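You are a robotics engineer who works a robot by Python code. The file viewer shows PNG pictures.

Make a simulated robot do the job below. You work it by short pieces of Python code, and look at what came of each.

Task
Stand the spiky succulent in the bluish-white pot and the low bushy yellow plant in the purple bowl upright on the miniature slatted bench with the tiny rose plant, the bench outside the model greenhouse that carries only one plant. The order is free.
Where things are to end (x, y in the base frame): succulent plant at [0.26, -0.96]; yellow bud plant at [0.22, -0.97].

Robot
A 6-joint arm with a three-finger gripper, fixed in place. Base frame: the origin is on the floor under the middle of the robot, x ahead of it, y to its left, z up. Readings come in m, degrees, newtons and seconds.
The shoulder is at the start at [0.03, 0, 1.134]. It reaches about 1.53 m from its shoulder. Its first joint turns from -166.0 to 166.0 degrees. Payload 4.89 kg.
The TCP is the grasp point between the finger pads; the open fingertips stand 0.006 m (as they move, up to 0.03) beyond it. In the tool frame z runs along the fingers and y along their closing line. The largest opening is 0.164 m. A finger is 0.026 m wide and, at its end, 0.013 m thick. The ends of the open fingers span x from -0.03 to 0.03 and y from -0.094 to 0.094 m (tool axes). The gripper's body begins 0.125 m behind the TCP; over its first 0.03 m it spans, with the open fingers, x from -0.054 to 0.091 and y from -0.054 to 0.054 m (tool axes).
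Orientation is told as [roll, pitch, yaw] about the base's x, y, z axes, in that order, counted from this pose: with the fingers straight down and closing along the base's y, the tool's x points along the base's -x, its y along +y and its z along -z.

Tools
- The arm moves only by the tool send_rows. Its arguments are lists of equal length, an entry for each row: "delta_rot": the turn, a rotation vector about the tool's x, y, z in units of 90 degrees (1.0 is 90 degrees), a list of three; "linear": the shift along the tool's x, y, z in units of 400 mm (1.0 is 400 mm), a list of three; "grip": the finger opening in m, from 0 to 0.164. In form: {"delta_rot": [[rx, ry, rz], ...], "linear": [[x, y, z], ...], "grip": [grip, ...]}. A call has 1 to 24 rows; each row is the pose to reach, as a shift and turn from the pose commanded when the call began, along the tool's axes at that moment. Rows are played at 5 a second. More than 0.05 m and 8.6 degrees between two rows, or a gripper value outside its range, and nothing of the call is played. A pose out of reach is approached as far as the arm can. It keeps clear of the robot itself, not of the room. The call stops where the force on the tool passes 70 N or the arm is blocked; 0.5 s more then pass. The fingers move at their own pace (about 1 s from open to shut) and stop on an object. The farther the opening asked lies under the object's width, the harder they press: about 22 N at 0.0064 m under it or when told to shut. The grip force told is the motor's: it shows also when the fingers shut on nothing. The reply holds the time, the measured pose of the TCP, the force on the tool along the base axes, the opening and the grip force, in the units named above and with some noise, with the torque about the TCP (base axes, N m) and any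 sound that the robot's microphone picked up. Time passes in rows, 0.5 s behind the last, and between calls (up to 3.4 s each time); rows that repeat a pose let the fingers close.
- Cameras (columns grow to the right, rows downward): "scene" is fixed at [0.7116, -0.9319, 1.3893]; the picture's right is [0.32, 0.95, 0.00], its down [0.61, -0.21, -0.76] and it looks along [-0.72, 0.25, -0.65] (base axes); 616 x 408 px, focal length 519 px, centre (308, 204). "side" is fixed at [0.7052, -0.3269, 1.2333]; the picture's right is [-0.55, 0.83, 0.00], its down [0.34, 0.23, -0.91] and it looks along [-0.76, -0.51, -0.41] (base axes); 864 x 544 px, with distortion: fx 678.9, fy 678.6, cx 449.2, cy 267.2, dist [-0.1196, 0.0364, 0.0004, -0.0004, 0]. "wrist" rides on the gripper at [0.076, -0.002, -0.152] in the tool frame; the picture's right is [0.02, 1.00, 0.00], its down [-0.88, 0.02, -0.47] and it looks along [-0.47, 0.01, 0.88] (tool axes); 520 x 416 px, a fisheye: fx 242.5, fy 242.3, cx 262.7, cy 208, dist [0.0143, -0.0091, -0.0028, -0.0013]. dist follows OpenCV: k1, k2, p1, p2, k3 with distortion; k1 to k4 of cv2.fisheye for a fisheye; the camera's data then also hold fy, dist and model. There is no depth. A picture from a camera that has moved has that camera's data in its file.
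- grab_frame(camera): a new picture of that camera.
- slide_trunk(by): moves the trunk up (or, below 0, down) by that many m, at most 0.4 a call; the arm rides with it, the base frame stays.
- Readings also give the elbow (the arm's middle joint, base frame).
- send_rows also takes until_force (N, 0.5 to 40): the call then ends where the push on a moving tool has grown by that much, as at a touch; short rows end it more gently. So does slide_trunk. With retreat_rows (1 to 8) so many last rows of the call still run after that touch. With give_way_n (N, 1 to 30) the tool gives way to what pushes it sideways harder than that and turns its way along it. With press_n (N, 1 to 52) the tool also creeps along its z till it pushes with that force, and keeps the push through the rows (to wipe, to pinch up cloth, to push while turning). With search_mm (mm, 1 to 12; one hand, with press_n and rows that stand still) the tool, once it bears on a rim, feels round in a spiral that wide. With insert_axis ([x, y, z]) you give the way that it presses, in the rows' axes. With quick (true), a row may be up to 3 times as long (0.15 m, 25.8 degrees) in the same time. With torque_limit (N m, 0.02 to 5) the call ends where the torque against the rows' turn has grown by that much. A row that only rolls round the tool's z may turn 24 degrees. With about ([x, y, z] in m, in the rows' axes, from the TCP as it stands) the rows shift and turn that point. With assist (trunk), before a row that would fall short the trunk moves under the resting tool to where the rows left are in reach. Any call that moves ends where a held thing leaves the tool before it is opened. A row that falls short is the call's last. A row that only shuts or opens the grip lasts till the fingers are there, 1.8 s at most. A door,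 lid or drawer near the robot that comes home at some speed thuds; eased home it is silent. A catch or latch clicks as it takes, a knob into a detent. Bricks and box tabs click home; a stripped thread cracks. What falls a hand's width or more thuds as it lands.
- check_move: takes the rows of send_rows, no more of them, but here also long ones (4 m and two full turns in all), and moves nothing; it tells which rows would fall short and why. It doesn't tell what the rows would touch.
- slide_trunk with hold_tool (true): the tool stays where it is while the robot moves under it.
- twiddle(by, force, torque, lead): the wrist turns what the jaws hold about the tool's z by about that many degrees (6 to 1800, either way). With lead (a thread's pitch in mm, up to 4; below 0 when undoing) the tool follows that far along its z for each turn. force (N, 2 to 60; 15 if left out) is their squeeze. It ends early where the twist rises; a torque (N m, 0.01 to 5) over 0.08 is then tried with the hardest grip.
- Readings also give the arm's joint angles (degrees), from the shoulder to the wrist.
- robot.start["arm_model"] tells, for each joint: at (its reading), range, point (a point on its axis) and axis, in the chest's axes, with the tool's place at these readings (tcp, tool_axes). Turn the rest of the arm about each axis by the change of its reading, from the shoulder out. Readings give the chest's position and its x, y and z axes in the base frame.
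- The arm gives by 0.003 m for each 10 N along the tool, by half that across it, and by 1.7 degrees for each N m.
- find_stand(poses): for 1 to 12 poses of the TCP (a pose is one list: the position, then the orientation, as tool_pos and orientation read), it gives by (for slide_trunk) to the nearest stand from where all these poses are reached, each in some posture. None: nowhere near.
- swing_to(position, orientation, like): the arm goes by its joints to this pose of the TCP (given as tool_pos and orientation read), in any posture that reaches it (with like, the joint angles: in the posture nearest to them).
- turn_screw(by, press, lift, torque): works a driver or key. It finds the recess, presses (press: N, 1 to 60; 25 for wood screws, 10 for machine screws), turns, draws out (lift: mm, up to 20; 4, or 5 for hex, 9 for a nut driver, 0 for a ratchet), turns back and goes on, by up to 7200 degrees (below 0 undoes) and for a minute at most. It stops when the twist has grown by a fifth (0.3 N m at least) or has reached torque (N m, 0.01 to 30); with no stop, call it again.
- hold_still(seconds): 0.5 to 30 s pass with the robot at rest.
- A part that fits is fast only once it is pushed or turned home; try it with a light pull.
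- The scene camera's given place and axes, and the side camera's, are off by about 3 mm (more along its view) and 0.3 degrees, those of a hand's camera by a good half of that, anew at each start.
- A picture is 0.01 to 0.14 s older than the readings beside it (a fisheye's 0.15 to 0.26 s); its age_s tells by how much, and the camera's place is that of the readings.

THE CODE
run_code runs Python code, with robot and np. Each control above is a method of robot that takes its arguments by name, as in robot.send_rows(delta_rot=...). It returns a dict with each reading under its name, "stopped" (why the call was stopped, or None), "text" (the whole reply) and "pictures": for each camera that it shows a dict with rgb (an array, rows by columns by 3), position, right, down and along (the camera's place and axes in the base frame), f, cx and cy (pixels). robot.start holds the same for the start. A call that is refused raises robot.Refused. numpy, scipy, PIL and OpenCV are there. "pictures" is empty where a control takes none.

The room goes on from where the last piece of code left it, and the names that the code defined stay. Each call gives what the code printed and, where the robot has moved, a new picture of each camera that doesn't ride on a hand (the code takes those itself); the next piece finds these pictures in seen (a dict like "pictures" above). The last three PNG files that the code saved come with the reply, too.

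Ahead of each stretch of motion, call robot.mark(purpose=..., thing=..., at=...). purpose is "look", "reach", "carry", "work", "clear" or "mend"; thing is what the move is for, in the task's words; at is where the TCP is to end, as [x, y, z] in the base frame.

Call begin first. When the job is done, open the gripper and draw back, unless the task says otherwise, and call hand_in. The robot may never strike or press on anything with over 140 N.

Request:
begin()

```text
The code runs in /workdir/runs/start0.
time: 0.0
tool_pos: [-0.0802, -0.4945, 1.0141]
orientation: [-0.1, 0.0, -0.1]
wrist_force: [-0.5, -1.3, -0.3]
torque: [0.03, 0.04, 0.04]
width: 0.1636
finger_force: 0.1
joint angles: [102.6, 4.6, 0.0, 138.9, 0.0, 90.0, -102.6]
elbow: [0.0196, -0.0486, 1.7265]
trunk travel left (down, up): [-0.181, 0.209]
chest position: [0.0, 0.0012, 1.1341]
chest axes: [[1.0, -0.0004, 0.0], [0.0004, 1.0, 0.0], [0.0, 0.0, 1.0]]
at 0 s; pictures: scene, side
```

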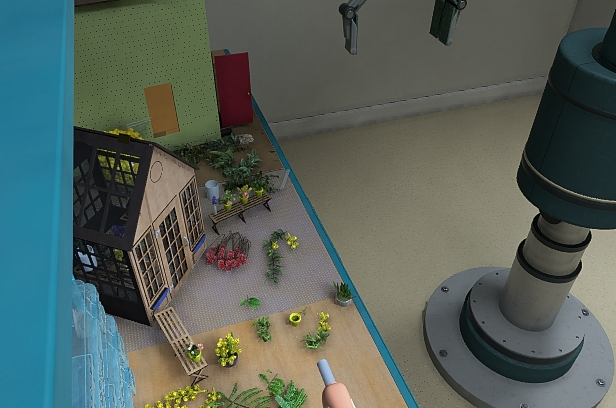

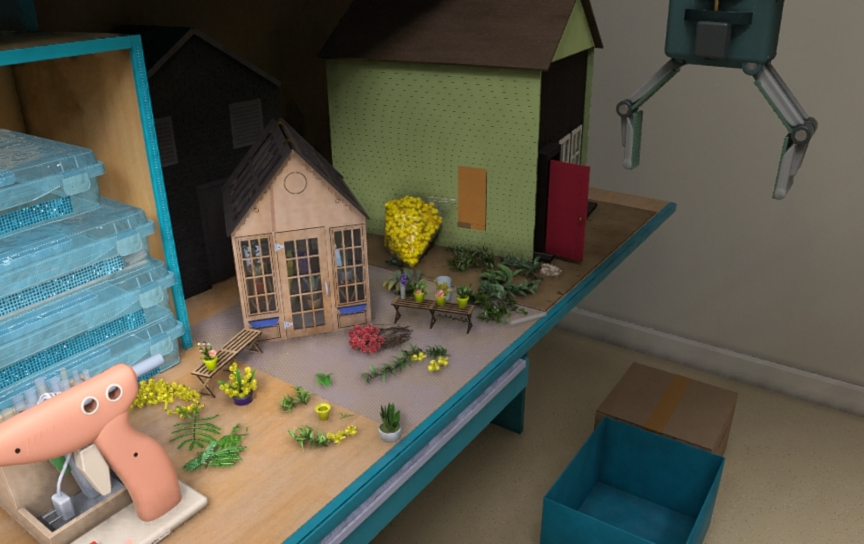

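```python
import cv2, json
from PIL import Image
S=robot.start
print(S.keys())
for k,v in S.items():
    if k not in('pictures',): print(k, v)
for c,p in S['pictures'].items():
    print(c,{k:v for k,v in p.items() if k!='rgb'})
def crop(p,box,sc,name):
    im=Image.fromarray(p['rgb'] if isinstance(p,dict) else p).crop(box)
    im=im.resize((im.width*sc,im.height*sc),Image.BICUBIC); im.save(name)
crop(S['pictures']['side'],(170,300,430,470),5,'a.png')
crop(S['pictures']['scene'],(130,260,380,408),5,'b.png')
w=robot.grab_frame(camera='wrist')
print(w.keys())
W0=w['pictures']['wrist']
print({k:v for k,v in W0.items() if k!='rgb'})
crop(W0,(0,0,520,416),2,'c.png')
```

```text
dict_keys(['stopped', 'text', 'time', 'tool_pos', 'orientation', 'wrist_force', 'torque', 'width', 'finger_force', 'joint angles', 'elbow', 'trunk travel left (down, up)', 'chest position', 'chest axes', 'pictures', 'arm_model'])
stopped None
text time: 0.0
tool_pos: [-0.0802, -0.4945, 1.0141]
orientation: [-0.1, 0.0, -0.1]
wrist_force: [-0.5, -1.3, -0.3]
torque: [0.03, 0.04, 0.04]
width: 0.1636
finger_force: 0.1
joint angles: [102.6, 4.6, 0.0, 138.9, 0.0, 90.0, -102.6]
elbow: [0.0196, -0.0486, 1.7265]
trunk travel left (down, up): [-0.181, 0.209]
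chest position: [0.0, 0.0012, 1.1341]
chest axes: [[1.0, -0.0004, 0.0], [0.0004, 1.0, 0.0], [0.0, 0.0, 1.0]]
time 0.0
tool_pos [-0.0802, -0.4945, 1.0141]
orientation [-0.1, 0.0, -0.1]
wrist_force [-0.5, -1.3, -0.3]
torque [0.03, 0.04, 0.04]
width 0.1636
finger_force 0.1
joint angles [102.6, 4.6, 0.0, 138.9, 0.0, 90.0, -102.6]
elbow [0.0196, -0.0486, 1.7265]
trunk travel left (down, up) [-0.181, 0.209]
chest position [0.0, 0.0012, 1.1341]
chest axes [[1.0, -0.0004, 0.0], [0.0004, 1.0, 0.0], [0.0, 0.0, 1.0]]
arm_model {'at': [102.59, 4.65, 0.0, 138.94, 0.0, 90.0, -102.57], 'range': [[-164.0, 164.0], [-52.0, 84.0], [0.0, 0.0], [28.0, 167.0], [-164.0, 164.0], [-115.0, 115.0], [-172.0, 172.0]], 'point': [[0.03, 0.0, -0.178], [0.03, 0.0, 0.0], [0.0269, -0.0141, 0.1773], [0.0195, -0.0469, 0.5909], [-0.0588, -0.3976, 0.1782], [-0.0806, -0.4952, 0.1782], [-0.0806, -0.4952, 0.1132]], 'axis': [[0.0, 0.0, -1.0], [0.0, 0.0, 0.0], [0.0, 0.0, 0.0], [0.0, 0.0, 0.0], [-0.218, -0.9759, 0.0], [0.9759, -0.218, -0.0001], [-0.0001, 0.0, -1.0]], 'slides': [False, False, False, False, False, False, False], 'tcp': [-0.0807, -0.4952, -0.1188], 'tool_axes': [[-1.0, 0.0005, 0.0001], [0.0005, 1.0, 0.0], [-0.0001, 0.0, -1.0]]}
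scene {'position': array([ 0.7116, -0.9319,  1.3893]), 'right': array([0.3227, 0.9465, 0.    ]), 'down': array([ 0.6116, -0.2085, -0.7632]), 'along': array([-0.7224,  0.2462, -0.6462]), 'f': 518.8, 'cx': 308.0, 'cy': 204.0, 'age_s': 0.085}
wrist {'position': array([-0.1575, -0.4957,  1.1662]), 'right': array([-2.110e-02,  9.998e-01, -4.000e-04]), 'down': array([0.8808, 0.0189, 0.4731]), 'along': array([ 0.473 ,  0.0096, -0.8809]), 'f': 242.5, 'cx': 262.7, 'cy': 208.0, 'fy': 242.3, 'dist': array([ 0.0143, -0.0091, -0.0028, -0.0013]), 'model': 'fisheye', 'age_s': 0.209}
side {'position': array([ 0.7052, -0.3269,  1.2333]), 'right': array([-0.5548,  0.832 ,  0.    ]), 'down': array([ 0.3401,  0.2268, -0.9126]), 'along': array([-0.7593, -0.5064, -0.4088]), 'f': 678.9, 'cx': 449.2, 'cy': 267.2, 'fy': 678.6, 'dist': array([-0.1196,  0.0364,  0.0004, -0.0004,  0.    ]), 'model': 'radial', 'age_s': 0.08}
dict_keys(['stopped', 'text', 'taken', 'pictures'])
{'position': array([-0.1575, -0.4957,  1.1662]), 'right': array([-2.110e-02,  9.998e-01, -4.000e-04]), 'down': array([0.8808, 0.0189, 0.4731]), 'along': array([ 0.473 ,  0.0096, -0.8809]), 'f': 242.5, 'cx': 262.7, 'cy': 208.0, 'fy': 242.3, 'dist': array([ 0.0143, -0.0091, -0.0028, -0.0013]), 'model': 'fisheye', 'age_s': 0.209}
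at 0 s; pictures: a.png, b.png, c.png
```

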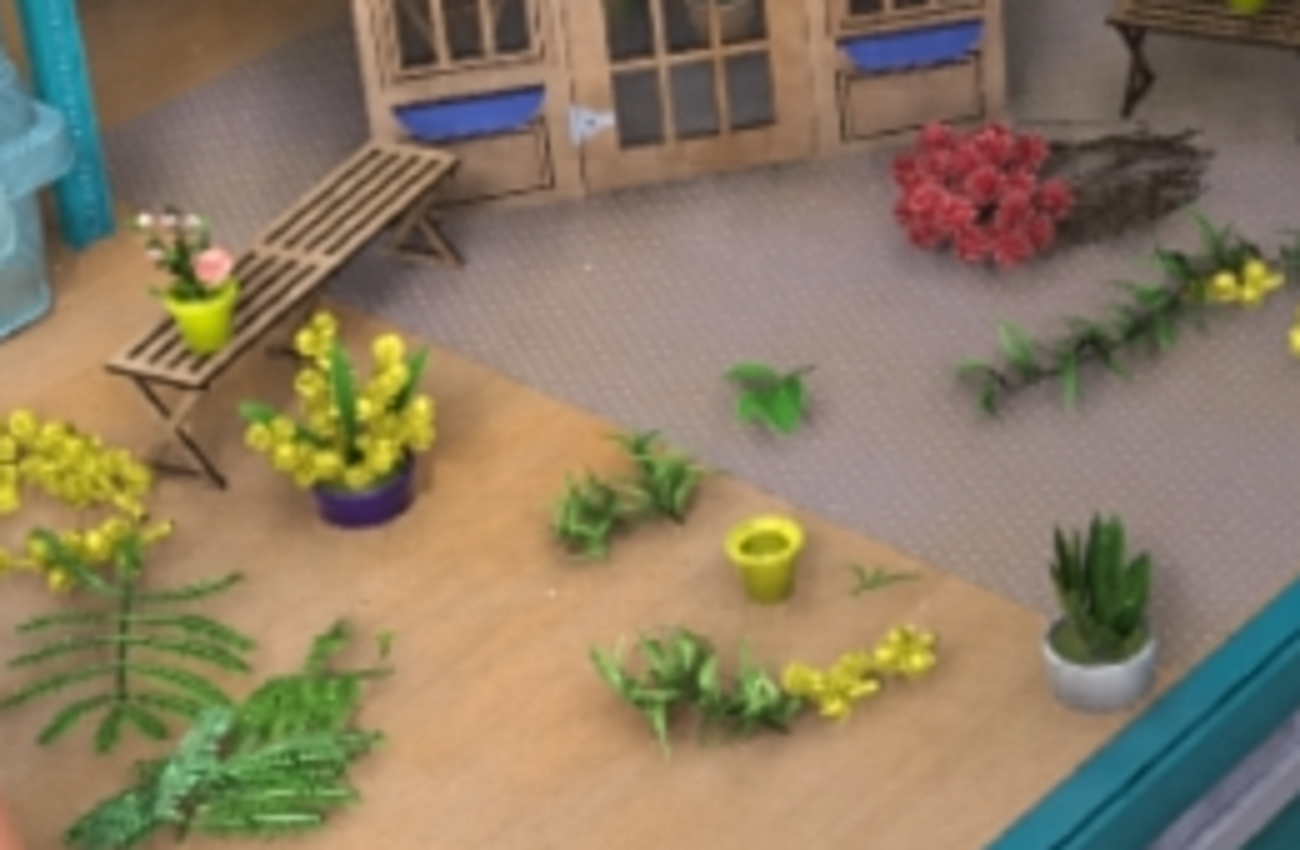

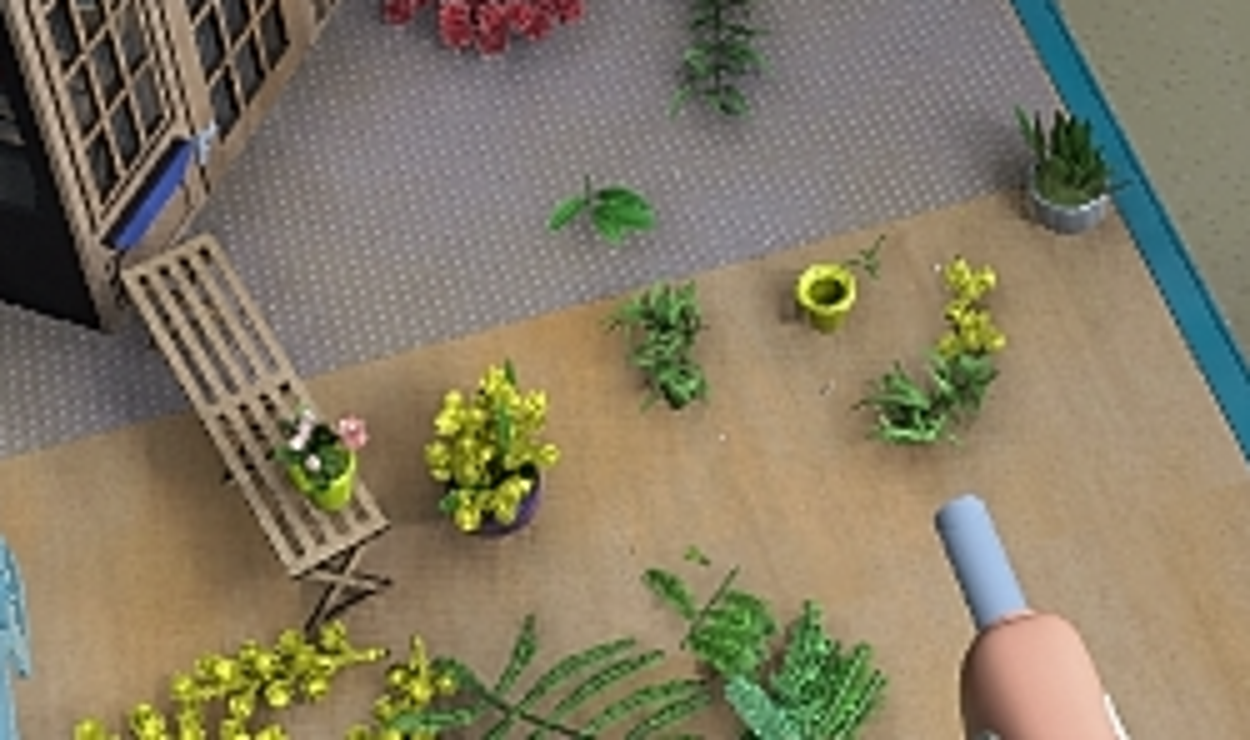

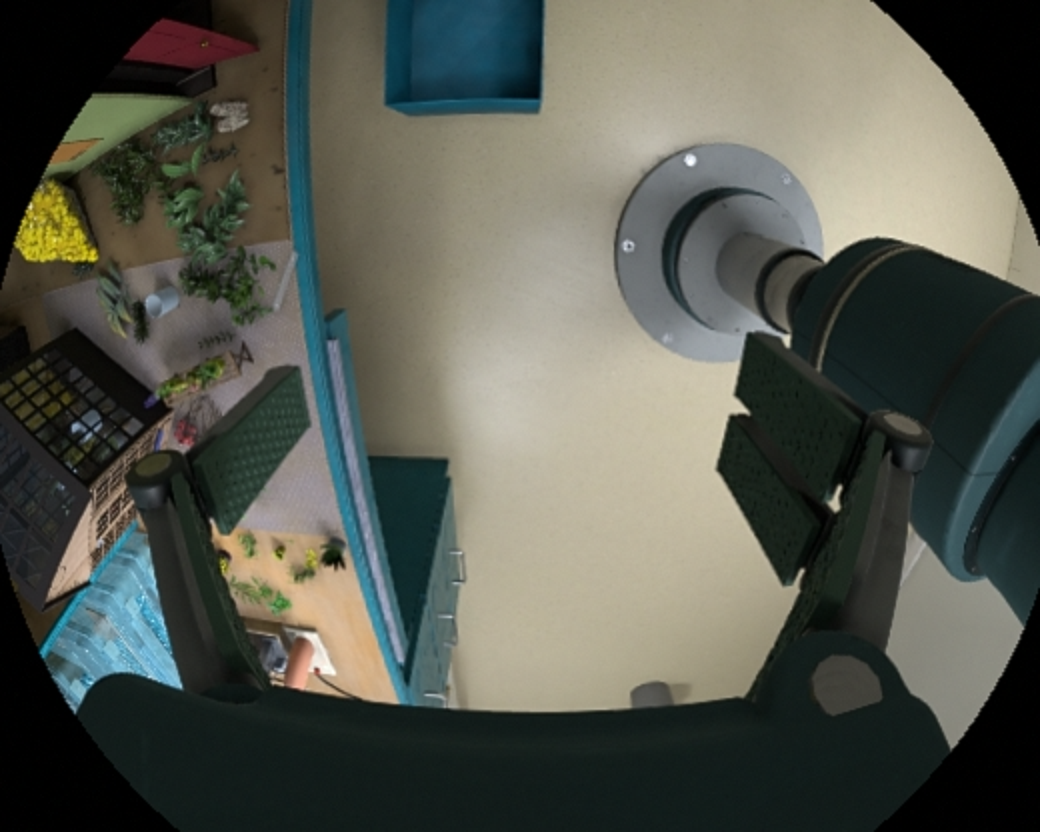

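```python
def Kof(p): return np.array([[p['f'],0,p['cx']],[0,p.get('fy',p['f']),p['cy']],[0,0,1.]])
def Rof(p):
    R=np.array([p['right'],p['down'],p['along']],float)
    u,s,vt=np.linalg.svd(R); return u@vt
def ray(p,uv):
    pt=np.array(uv,float).reshape(1,1,2)
    m=p.get('model')
    if m=='fisheye': n=cv2.fisheye.undistortPoints(pt,Kof(p),np.array(p['dist'],float))[0,0]
    elif m=='radial': n=cv2.undistortPoints(pt,Kof(p),np.array(p['dist'],float))[0,0]
    else: n=cv2.undistortPoints(pt,Kof(p),None)[0,0]
    d=Rof(p).T@np.array([n[0],n[1],1.]); return np.array(p['position'],float),d/np.linalg.norm(d)
def proj(p,X):
    X=np.atleast_2d(np.array(X,float)); C=(X-np.array(p['position']))@Rof(p).T
    m=p.get('model'); z=np.zeros(3)
    if m=='fisheye': o=cv2.fisheye.projectPoints(C.reshape(-1,1,3),z,z,Kof(p),np.array(p['dist'],float))[0]
    else: o=cv2.projectPoints(C.reshape(-1,1,3),z,z,Kof(p),np.array(p['dist'],float) if m=='radial' else None)[0]
    return o.reshape(-1,2)
def tri(*obs):
    A=np.zeros((3,3));b=np.zeros(3);rs=[]
    for p,uv in obs:
        o,d=ray(p,uv);M=np.eye(3)-np.outer(d,d);A+=M;b+=M@o;rs.append((o,M))
    X=np.linalg.solve(A,b); return X,[round(1000*np.linalg.norm(M@(X-o)),1) for o,M in rs]
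def onz(p,uv,z):
    o,d=ray(p,uv);return o+d*(z-o[2])/d[2]
np.set_printoptions(precision=4,suppress=True)
def avg(cam,n=8):
    ps=[robot.grab_frame(camera=cam)['pictures'][cam] for i in range(n)]
    p=dict(ps[-1]);p['rgb']=np.mean([q['rgb'].astype(float) for q in ps],0).round().astype(np.uint8);return p
SD=avg('side');SC=avg('scene')
a=lambda x,y:(SD,(170+x/5-.5,300+y/5-.5)); b=lambda x,y:(SC,(130+x/5-.5,260+y/5-.5))
for n,pa,pb in [('bench near -y',(106,366),(293,573)),('bench near +y',(201,384),(388,523)),('far +y',(458,156),(207,235)),('far -y',(372,142),(122,272)),
 ('yellow pot top',(765,538),(826,287)),('succ pot top',(1099,643),(1069,190)),('rose',(213,266),(353,431)),('foot +y',(224,486),(392,583)),('succ tip',(1100,514),(1060,112)),('rose pot base',(208,345),(334,502)),('purple bottom',(366,505),(503,510))]:
    print(n,*tri(a(*pa),b(*pb)))
def gridcrop(p,box,sc,name,step=10,pts=None,lines=None):
    im=np.array(Image.fromarray(p['rgb']).crop(box).resize(((box[2]-box[0])*sc,(box[3]-box[1])*sc),Image.LANCZOS))
    for x in range((box[0]//step+1)*step,box[2],step):
        X=int((x-box[0]+.5)*sc);cv2.line(im,(X,0),(X,10),(255,255,255),1);cv2.putText(im,str(x),(X-12,24),0,.4,(255,255,255),1)
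    for y in range((box[1]//step+1)*step,box[3],step):
        Y=int((y-box[1]+.5)*sc);cv2.line(im,(0,Y),(10,Y),(255,255,255),1);cv2.putText(im,str(y),(12,Y+4),0,.4,(255,255,255),1)
    T=lambda X:((proj(p,X)-np.array(box[:2])+.5)*sc)
    if pts is not None:
        for q in T(pts): cv2.circle(im,tuple(int(v) for v in q),3,(255,0,0),-1)
    if lines is not None:
        for L in lines: cv2.polylines(im,[(T(L)*16).astype(np.int32)],False,(255,0,0),1,cv2.LINE_AA,4)
    if name: Image.fromarray(im).save(name)
    return im
gridcrop(SD,(180,315,280,415),10,'a.png');gridcrop(SC,(145,295,255,395),10,'b.png')
Image.fromarray(np.hstack([gridcrop(SD,(365,395,415,450),14,None),gridcrop(SC,(320,265,370,320),14,None)])).save('c.png')
```

```text
bench near -y [ 0.3146 -0.9591  0.7924] [np.float64(0.2), np.float64(0.2)]
bench near +y [ 0.3072 -0.9333  0.7924] [np.float64(0.5), np.float64(0.5)]
far +y [ 0.1967 -0.9656  0.7925] [np.float64(0.5), np.float64(0.5)]
far -y [ 0.2041 -0.9903  0.7933] [np.float64(0.4), np.float64(0.4)]
yellow pot top [ 0.2588 -0.7981  0.7749] [np.float64(0.7), np.float64(0.7)]
succ pot top [ 0.2427 -0.7153  0.7697] [np.float64(1.9), np.float64(1.9)]
rose [ 0.2955 -0.9369  0.8182] [np.float64(0.1), np.float64(0.1)]
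foot +y [ 0.3044 -0.9357  0.7607] [np.float64(0.5), np.float64(0.5)]
succ tip [ 0.2375 -0.7175  0.8003] [np.float64(1.7), np.float64(1.7)]
rose pot base [ 0.2958 -0.9456  0.7923] [np.float64(1.0), np.float64(1.0)]
purple bottom [ 0.2897 -0.9023  0.7592] [np.float64(1.5), np.float64(1.5)]
at 0 s; pictures: a.png, b.png, c.png
```

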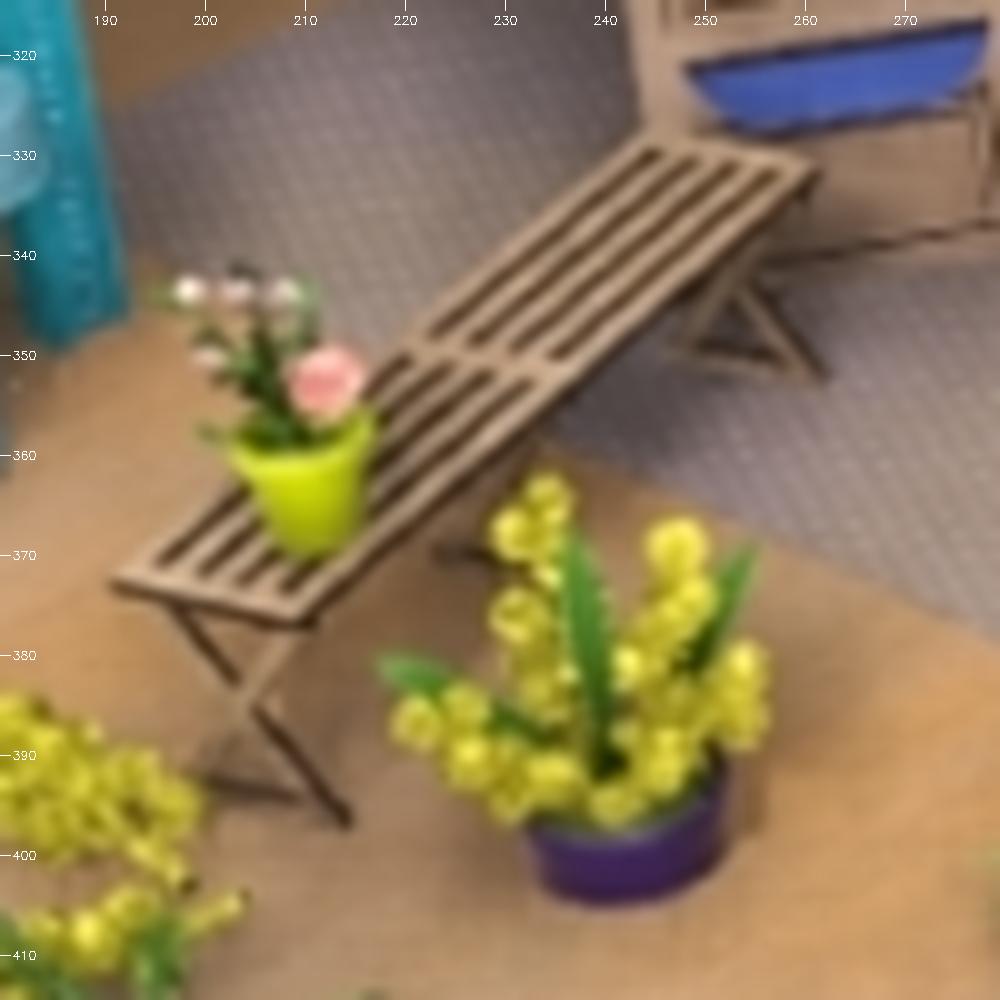

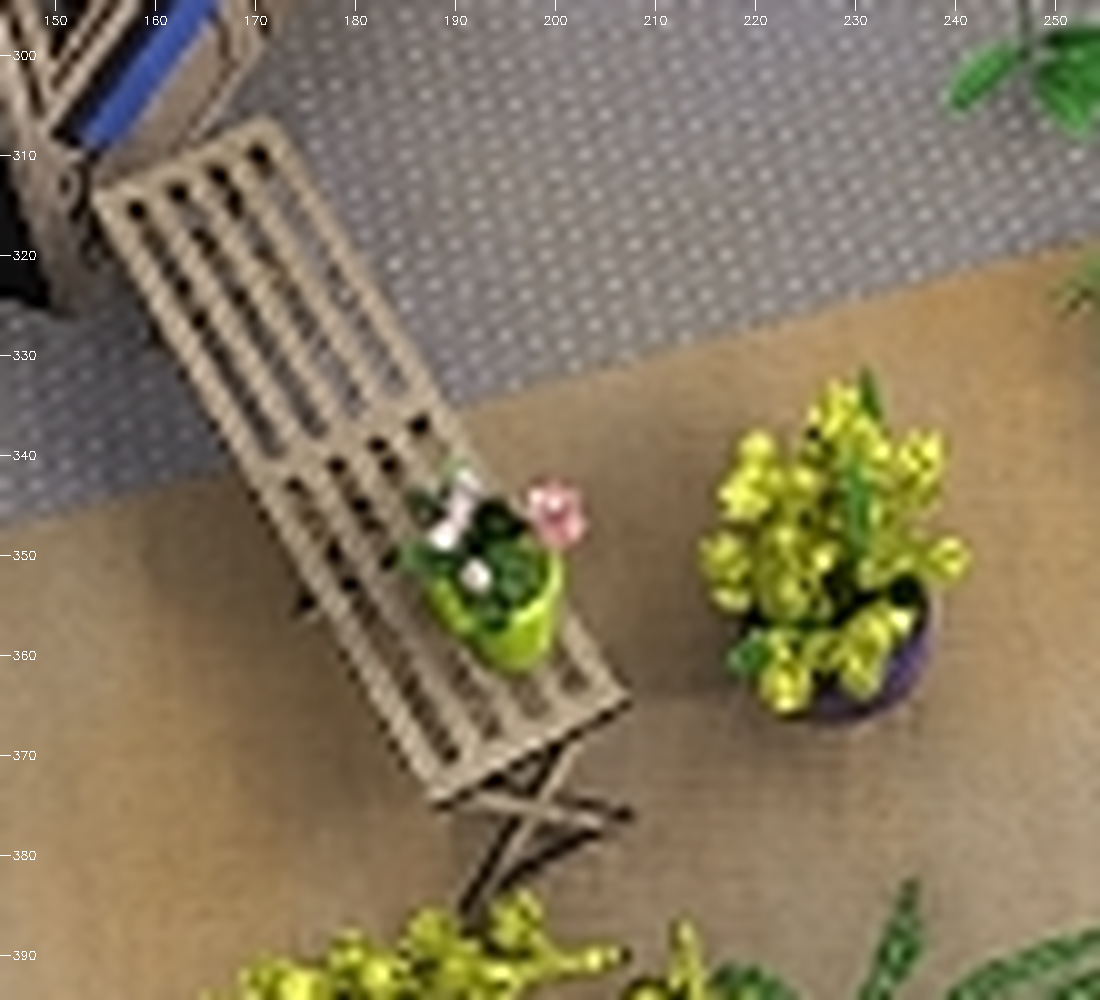

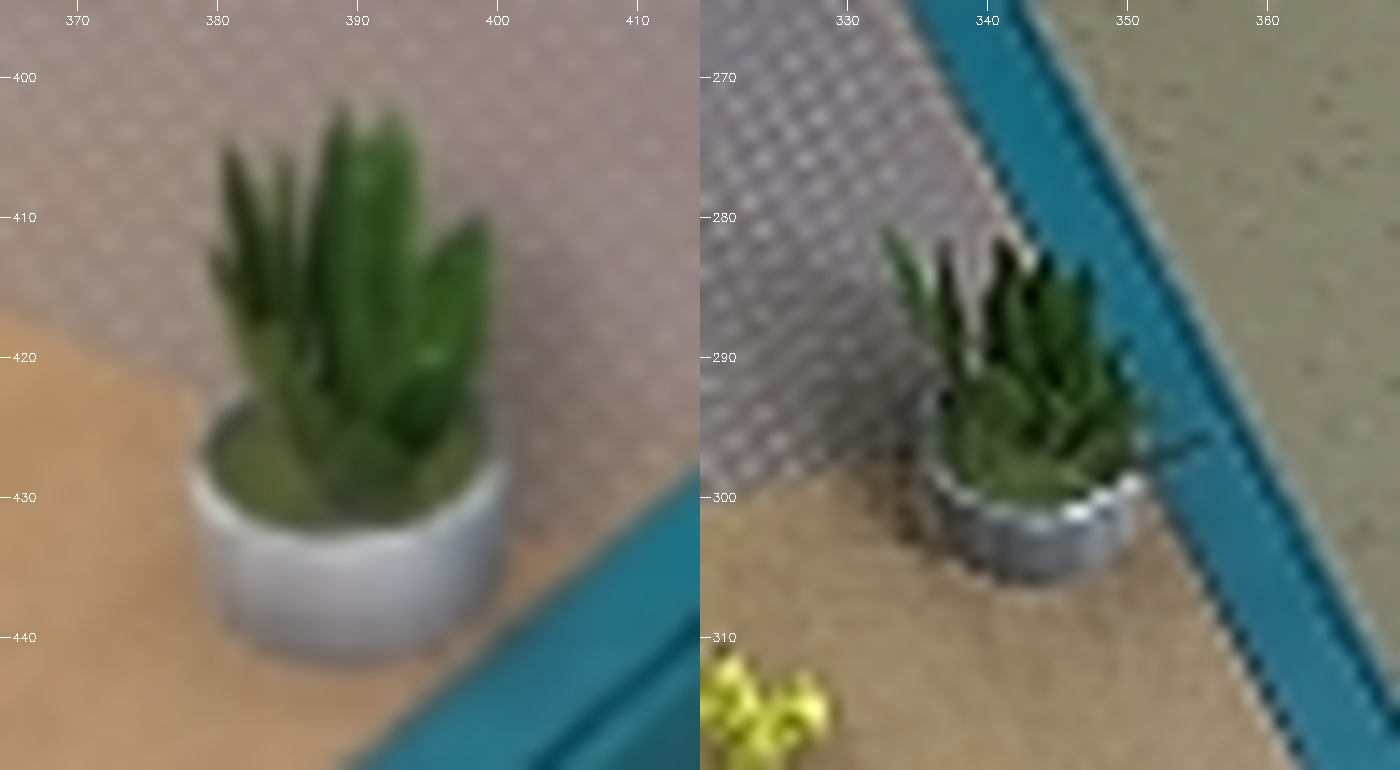

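```python
gridcrop(SD,(100,20,400,370),3,'a.png',20);gridcrop(SC,(50,110,250,408),4,'b.png',20)
gridcrop(SD,(590,0,850,220),4,'c.png',20)
```

```text
at 0 s; pictures: a.png, b.png, c.png
```

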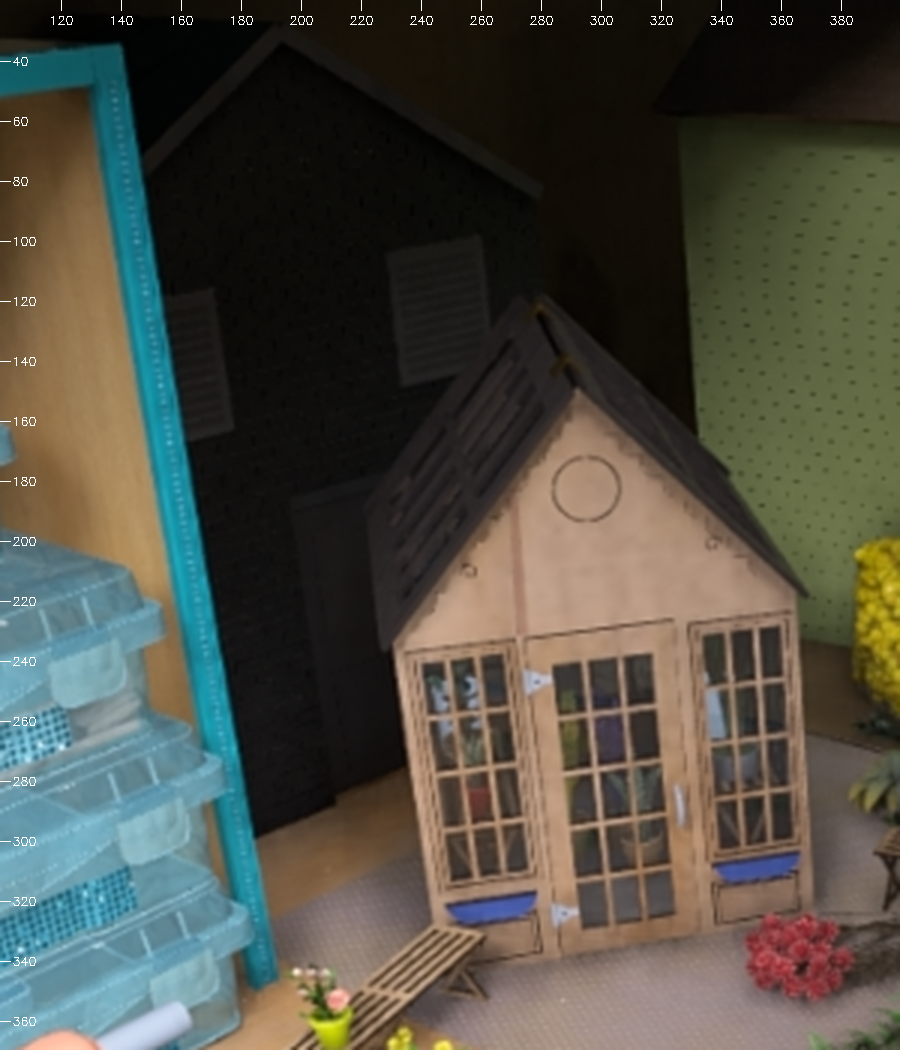

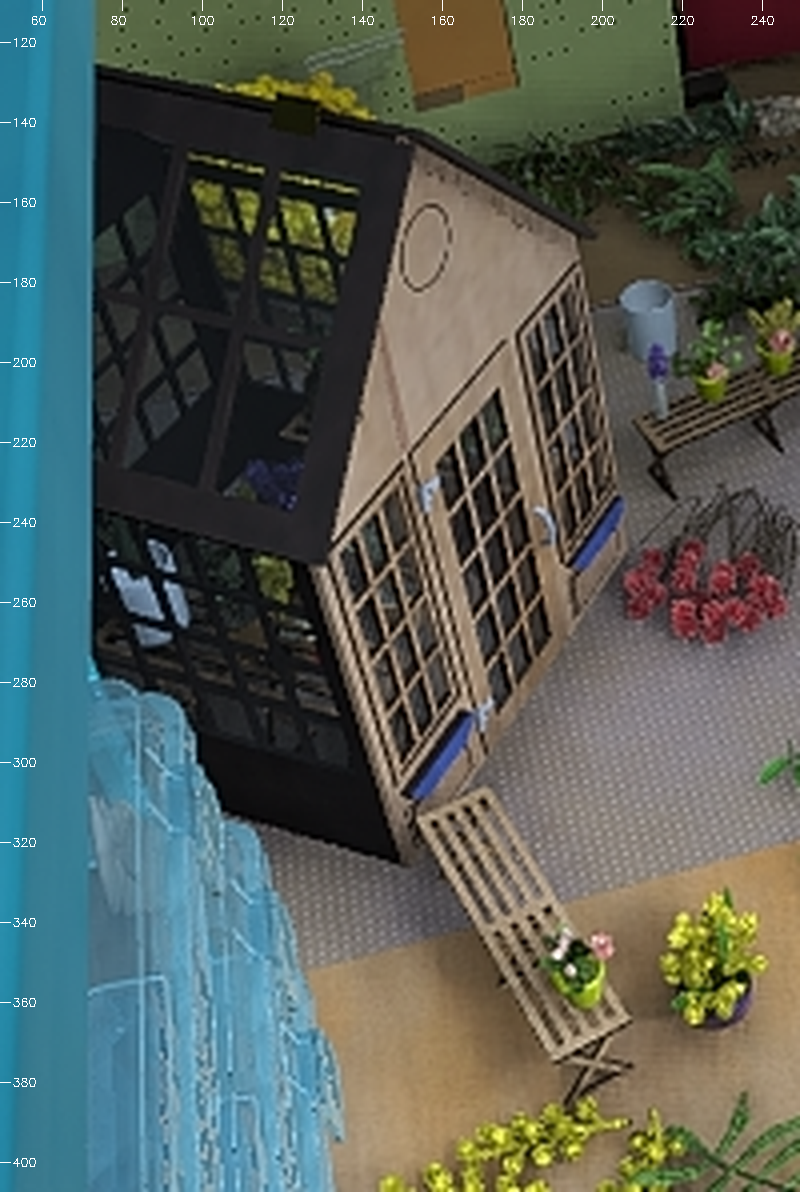

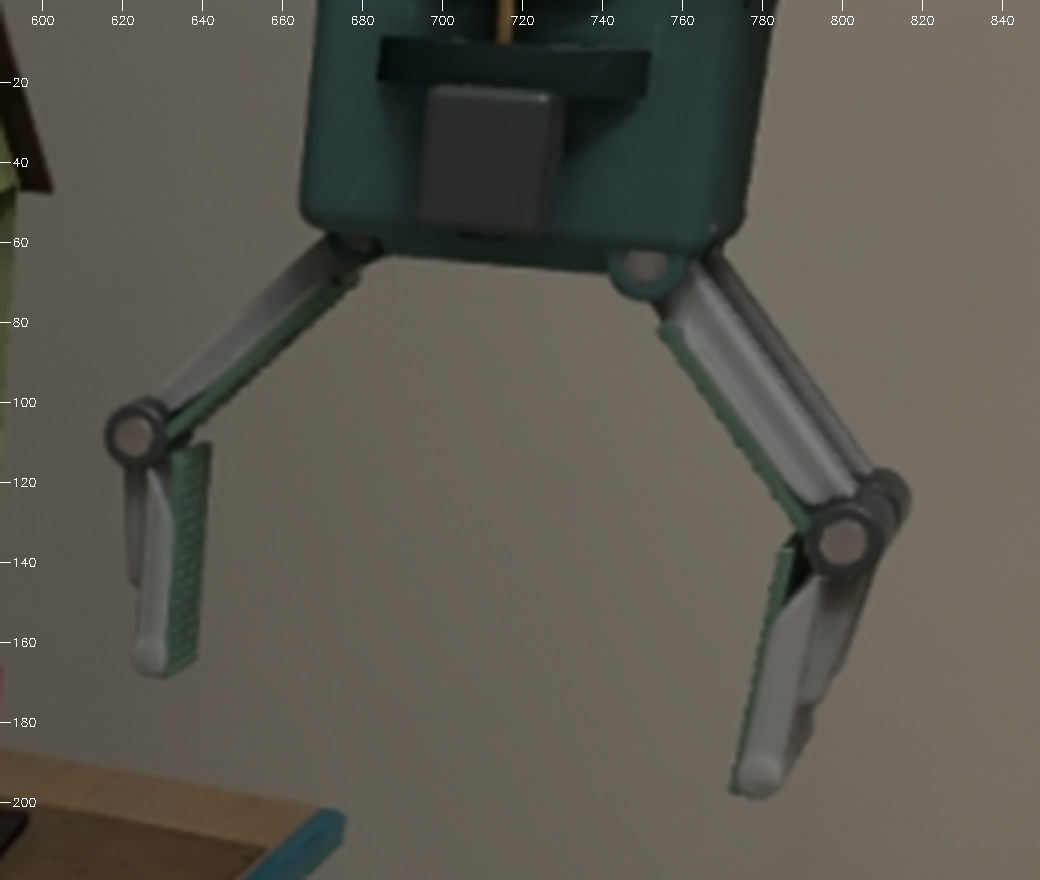

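```python
a=lambda x,y:(SD,(100+x/3-.5,20+y/3-.5)); b=lambda x,y:(SC,(50+x/4-.5,110+y/4-.5))
G={}
for n,pa,pb in [('apex',(577,390),(414,143)),('eave near',(388,650),(322,566)),('eave far',(808,596),(597,236)),('circle',(586,488),(426,247)),('hinge up',(537,681),(429,493)),('hinge low',(563,914),(484,714)),('box near',(448,906),(408,793)),('box near2',(537,893),(470,714)),('box far',(800,855),(620,498)),('foot far',(815,910),(627,548))]:
    G[n]=tri(a(*pa),b(*pb))[0];print(n,*tri(a(*pa),b(*pb)))
print('gh foot near',onz(*b(405,865),.759), onz(*b(230,815),.759))
print('shelf foot',onz(*a(277,981),.759),onz(*a(255,990),.759))
o,d=ray(*a(122,45)); f=onz(*a(277,981),.759); t=np.dot(f[:2]-o[:2],d[:2])/np.dot(d[:2],d[:2]);print('shelf top',o+t*d)
print('box corners', tri(a(250,915),b(255,830)),tri(a(225,765),b(185,705)))
print('gun tip',tri((SD,(160,360)),(SC,(322,361))))
print('table edge',[onz(SD,u,.759) for u in [(283,544),(545,315),(670,201)]],[onz(SC,u,.759) for u in [(408,408),(252,97)]])
# fingers
c=lambda x,y:(SD,(590+x/4-.5,y/4-.5)); w=lambda x,y:(W0,(x/2-.5,y/2-.5))
T0=np.array(S['tool_pos'])
for n,pa,pb in [('single tip camside',(198,658),(300,367)),('single tip other',(168,678),(309,425)),('single pad top camside',(211,443),(192,462)),('single pad top other',(175,455),(222,533)),('double tip +x',(732,792),(717,467)),('double pad top +x',(782,548),(787,583))]:
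    X,e=tri(c(*pa),w(*pb));print(n,X-T0,e)
def onx(p,uv,x):
    o,d=ray(p,uv);return o+d*(x-o[0])/d[0]
for n,pa,x in [('knuckle single',(133,436),.015),('knuckle single outer',(105,436),.015),('knuckle dbl',(843,541),.032),('knuckle dbl outer',(882,541),.032),('base dbl',(646,265),.032),('base single',(358,240),.015),('tip dbl',(760,796),.03),('tip dbl outer',(785,775),.03),('body l',(300,210),.054),('body r',(715,250),.054)]:
    print(n,onx(*c(*pa),T0[0]+x)-T0)
```

```text
apex [ 0.1353 -0.9402  1.0268] [np.float64(0.6), np.float64(0.6)]
eave near [ 0.2042 -0.9954  0.9231] [np.float64(0.4), np.float64(0.4)]
eave far [ 0.0617 -0.8841  0.9258] [np.float64(0.3), np.float64(0.3)]
circle [ 0.1311 -0.944   0.9836] [np.float64(0.1), np.float64(0.1)]
hinge up [ 0.1543 -0.9612  0.8995] [np.float64(0.4), np.float64(0.4)]
hinge low [ 0.1536 -0.962   0.784 ] [np.float64(0.4), np.float64(0.4)]
box near [ 0.1941 -0.9919  0.7972] [np.float64(0.4), np.float64(0.4)]
box near2 [ 0.1642 -0.9662  0.7979] [np.float64(0.8), np.float64(0.8)]
box far [ 0.0665 -0.8929  0.797 ] [np.float64(0.3), np.float64(0.3)]
foot far [ 0.0592 -0.8931  0.763 ] [np.float64(1.7), np.float64(1.7)]
gh foot near [ 0.1948 -1.0003  0.759 ] [ 0.1503 -1.0603  0.759 ]
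shelf foot [ 0.2425 -1.0608  0.759 ] [ 0.2535 -1.0626  0.759 ]
shelf top [ 0.2425 -1.0608  1.1708]
box corners (array([ 0.2458, -1.0387,  0.8231]), [np.float64(22.0), np.float64(22.0)]) (array([ 0.2444, -1.0441,  0.8905]), [np.float64(18.7), np.float64(18.7)])
gun tip (array([ 0.4281, -0.8199,  0.9177]), [np.float64(0.6), np.float64(0.6)])
table edge [array([ 0.4188, -0.699 ,  0.759 ]), array([-0.1104, -0.7003,  0.759 ]), array([-0.7484, -0.7057,  0.759 ])] [array([ 0.4321, -0.701 ,  0.759 ]), array([-0.4275, -0.6907,  0.759 ])]
single tip camside [-0.0134 -0.084  -0.0022] [np.float64(0.6), np.float64(0.6)]
single tip other [ 0.0114 -0.085  -0.0029] [np.float64(0.3), np.float64(0.3)]
single pad top camside [-0.0146 -0.0877  0.0638] [np.float64(0.1), np.float64(0.1)]
single pad top other [ 0.0114 -0.089   0.0632] [np.float64(1.3), np.float64(1.3)]
double tip +x [ 0.0274  0.0796 -0.003 ] [np.float64(1.0), np.float64(1.0)]
double pad top +x [0.026  0.081  0.0637] [np.float64(0.8), np.float64(0.8)]
knuckle single [ 0.015  -0.102   0.0688]
knuckle single outer [ 0.015  -0.1105  0.0677]
knuckle dbl [0.032  0.0967 0.0694]
knuckle dbl outer [0.032  0.106  0.0708]
base dbl [0.032  0.0376 0.1329]
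base single [ 0.015  -0.0424  0.1303]
tip dbl [ 0.03    0.0881 -0.0015]
tip dbl outer [0.03   0.0933 0.0054]
body l [ 0.054  -0.048   0.1411]
body r [0.054  0.0572 0.1406]
at 0 s; pictures: none, as the robot has not moved
```

```python
from scipy.spatial.transform import Rotation as Ro, Slerp
from scipy.interpolate import CubicSpline, PchipInterpolator
R0=np.diag([-1.,1,-1])
def Rrpy(o): return Ro.from_euler('xyz',o,degrees=True).as_matrix()@R0
def rpy(R): return Ro.from_matrix(R@R0.T).as_euler('xyz',degrees=True)
def Ryt(yaw,tilt=0):  # tilt>0: the hand leans toward its camera side
    return Rrpy([0,0,yaw])@Ro.from_euler('y',-tilt,degrees=True).as_matrix()
cmd={'p':np.array([-0.0805,-0.4943,1.0143]),'R':Rrpy([0,0,0]),'g':0.164}
def rows(ps,Rs,gs):
    return dict(delta_rot=[(Ro.from_matrix(cmd['R'].T@R).as_rotvec(degrees=True)/90).tolist() for R in Rs],
      linear=[(cmd['R'].T@(np.array(p)-cmd['p'])/.4).tolist() for p in ps],grip=[float(g) for g in gs])
def ease(n,r=.25):
    t=(np.arange(n)+.5)/n; v=np.minimum(1,np.minimum(t,1-t)/r); return np.cumsum(v)/v.sum()
def line(p,R,g,n,r=.25):
    s=ease(n,r); rv=Ro.from_matrix(cmd['R'].T@R).as_rotvec()
    return [cmd['p']+(np.array(p)-cmd['p'])*k for k in s],[cmd['R']@Ro.from_rotvec(rv*k).as_matrix() for k in s],[g]*n
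LOG=[]
def play(ps,Rs,gs,**kw):
    r=robot.send_rows(**rows(ps,Rs,gs),**kw); LOG.append(r)
    if r['stopped'] is None: cmd.update(p=np.array(ps[-1]),R=Rs[-1],g=gs[-1])
    else: cmd.update(p=np.array(r['tool_pos']),R=Rrpy(r['orientation']),g=gs[-1])
    print(r['text']); return r
print(Ryt(-164,12), rpy(Ryt(-164,12)))
print('succ rim',tri((SD,(389.5,427.3)),(SC,(343.3,295.0))))
def circ(c,r,z,n=40):
    t=np.linspace(0,2*np.pi,n);return np.c_[c[0]+r*np.cos(t),c[1]+r*np.sin(t),np.full(n,z)]
P=line([0.2415,-0.7165,0.858],Ryt(-146),0.05,23)
print(robot.check_move(**rows(*P))['text'])
print(robot.find_stand(poses=[[.2415,-.7165,.79,0,0,-146],[.26,-.961,.823,0,0,-164],[.226,-.97,.83,*rpy(Ryt(-164,12))],[.29,-.9,.795,*rpy(Ryt(-164,12))]])['text'])
print(np.abs(np.diff(np.array(rows(*P)['delta_rot'])[:,2])*90).max())
```

```text
[[ 0.9403  0.2756 -0.1999]
 [ 0.2696 -0.9613 -0.0573]
 [-0.2079  0.     -0.9781]] [   0.  -12. -164.]
succ rim (array([ 0.2416, -0.7148,  0.7718]), [np.float64(0.4), np.float64(0.4)])
every row is in reach
by: 0.0
8.458438287153674
at 0 s; pictures: scene, side
```

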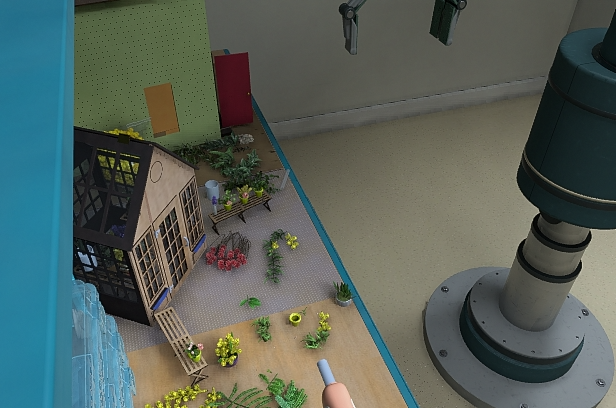

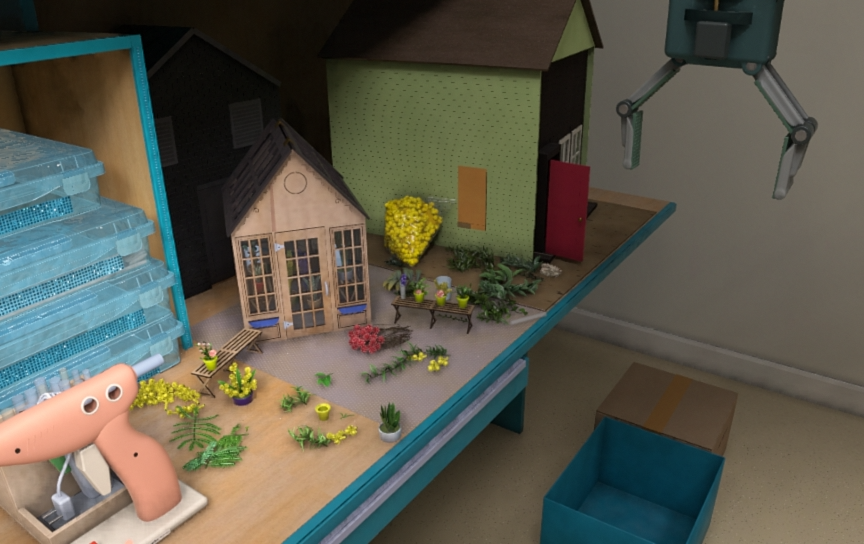

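```python
robot.mark(purpose='reach',thing='spiky succulent in the bluish-white pot',at=[0.2416,-0.7148,0.791])
r=play(*line([0.2416,-0.7148,0.855],Ryt(-146),0.05,23))
W1=avg('wrist');SD1=avg('side');SC1=avg('scene')
print({k:v for k,v in W1.items() if k!='rgb'})
gridcrop(W1,(0,0,520,416),2,'a.png',20);gridcrop(W1,(200,130,330,260),8,'b.png');gridcrop(SD1,(280,80,520,460),3,'c.png',20)
```

```text
time: 5.0
tool_pos: [0.2419, -0.7155, 0.8566]
orientation: [-0.1, -0.1, -146.1]
wrist_force: [-0.2, 0.4, -0.9]
torque: [0.0, 0.0, 0.0]
width: 0.05
finger_force: 0.1
joint angles: [73.4, 36.1, 0.0, 147.1, -0.1, 90.0, 72.8]
elbow: [0.1325, -0.3362, 1.6128]
joints allow a turn about the tool's z of: [100.0, -240.0]
trunk travel left (down, up): [-0.181, 0.209]
chest position: [0.0, 0.0012, 1.1341]
chest axes: [[1.0, 0.0, 0.0], [0.0, 1.0, 0.0], [0.0, 0.0, 1.0]]
{'position': array([ 0.3062, -0.6719,  1.0086]), 'right': array([ 0.5736, -0.8191, -0.0017]), 'down': array([-0.72  , -0.5052,  0.4759]), 'along': array([-0.3906, -0.2718, -0.8795]), 'f': 242.5, 'cx': 262.7, 'cy': 208.0, 'fy': 242.3, 'dist': array([ 0.0143, -0.0091, -0.0028, -0.0013]), 'model': 'fisheye', 'age_s': 0.222}
at 5 s; pictures: scene, side, a.png, b.png, c.png
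```

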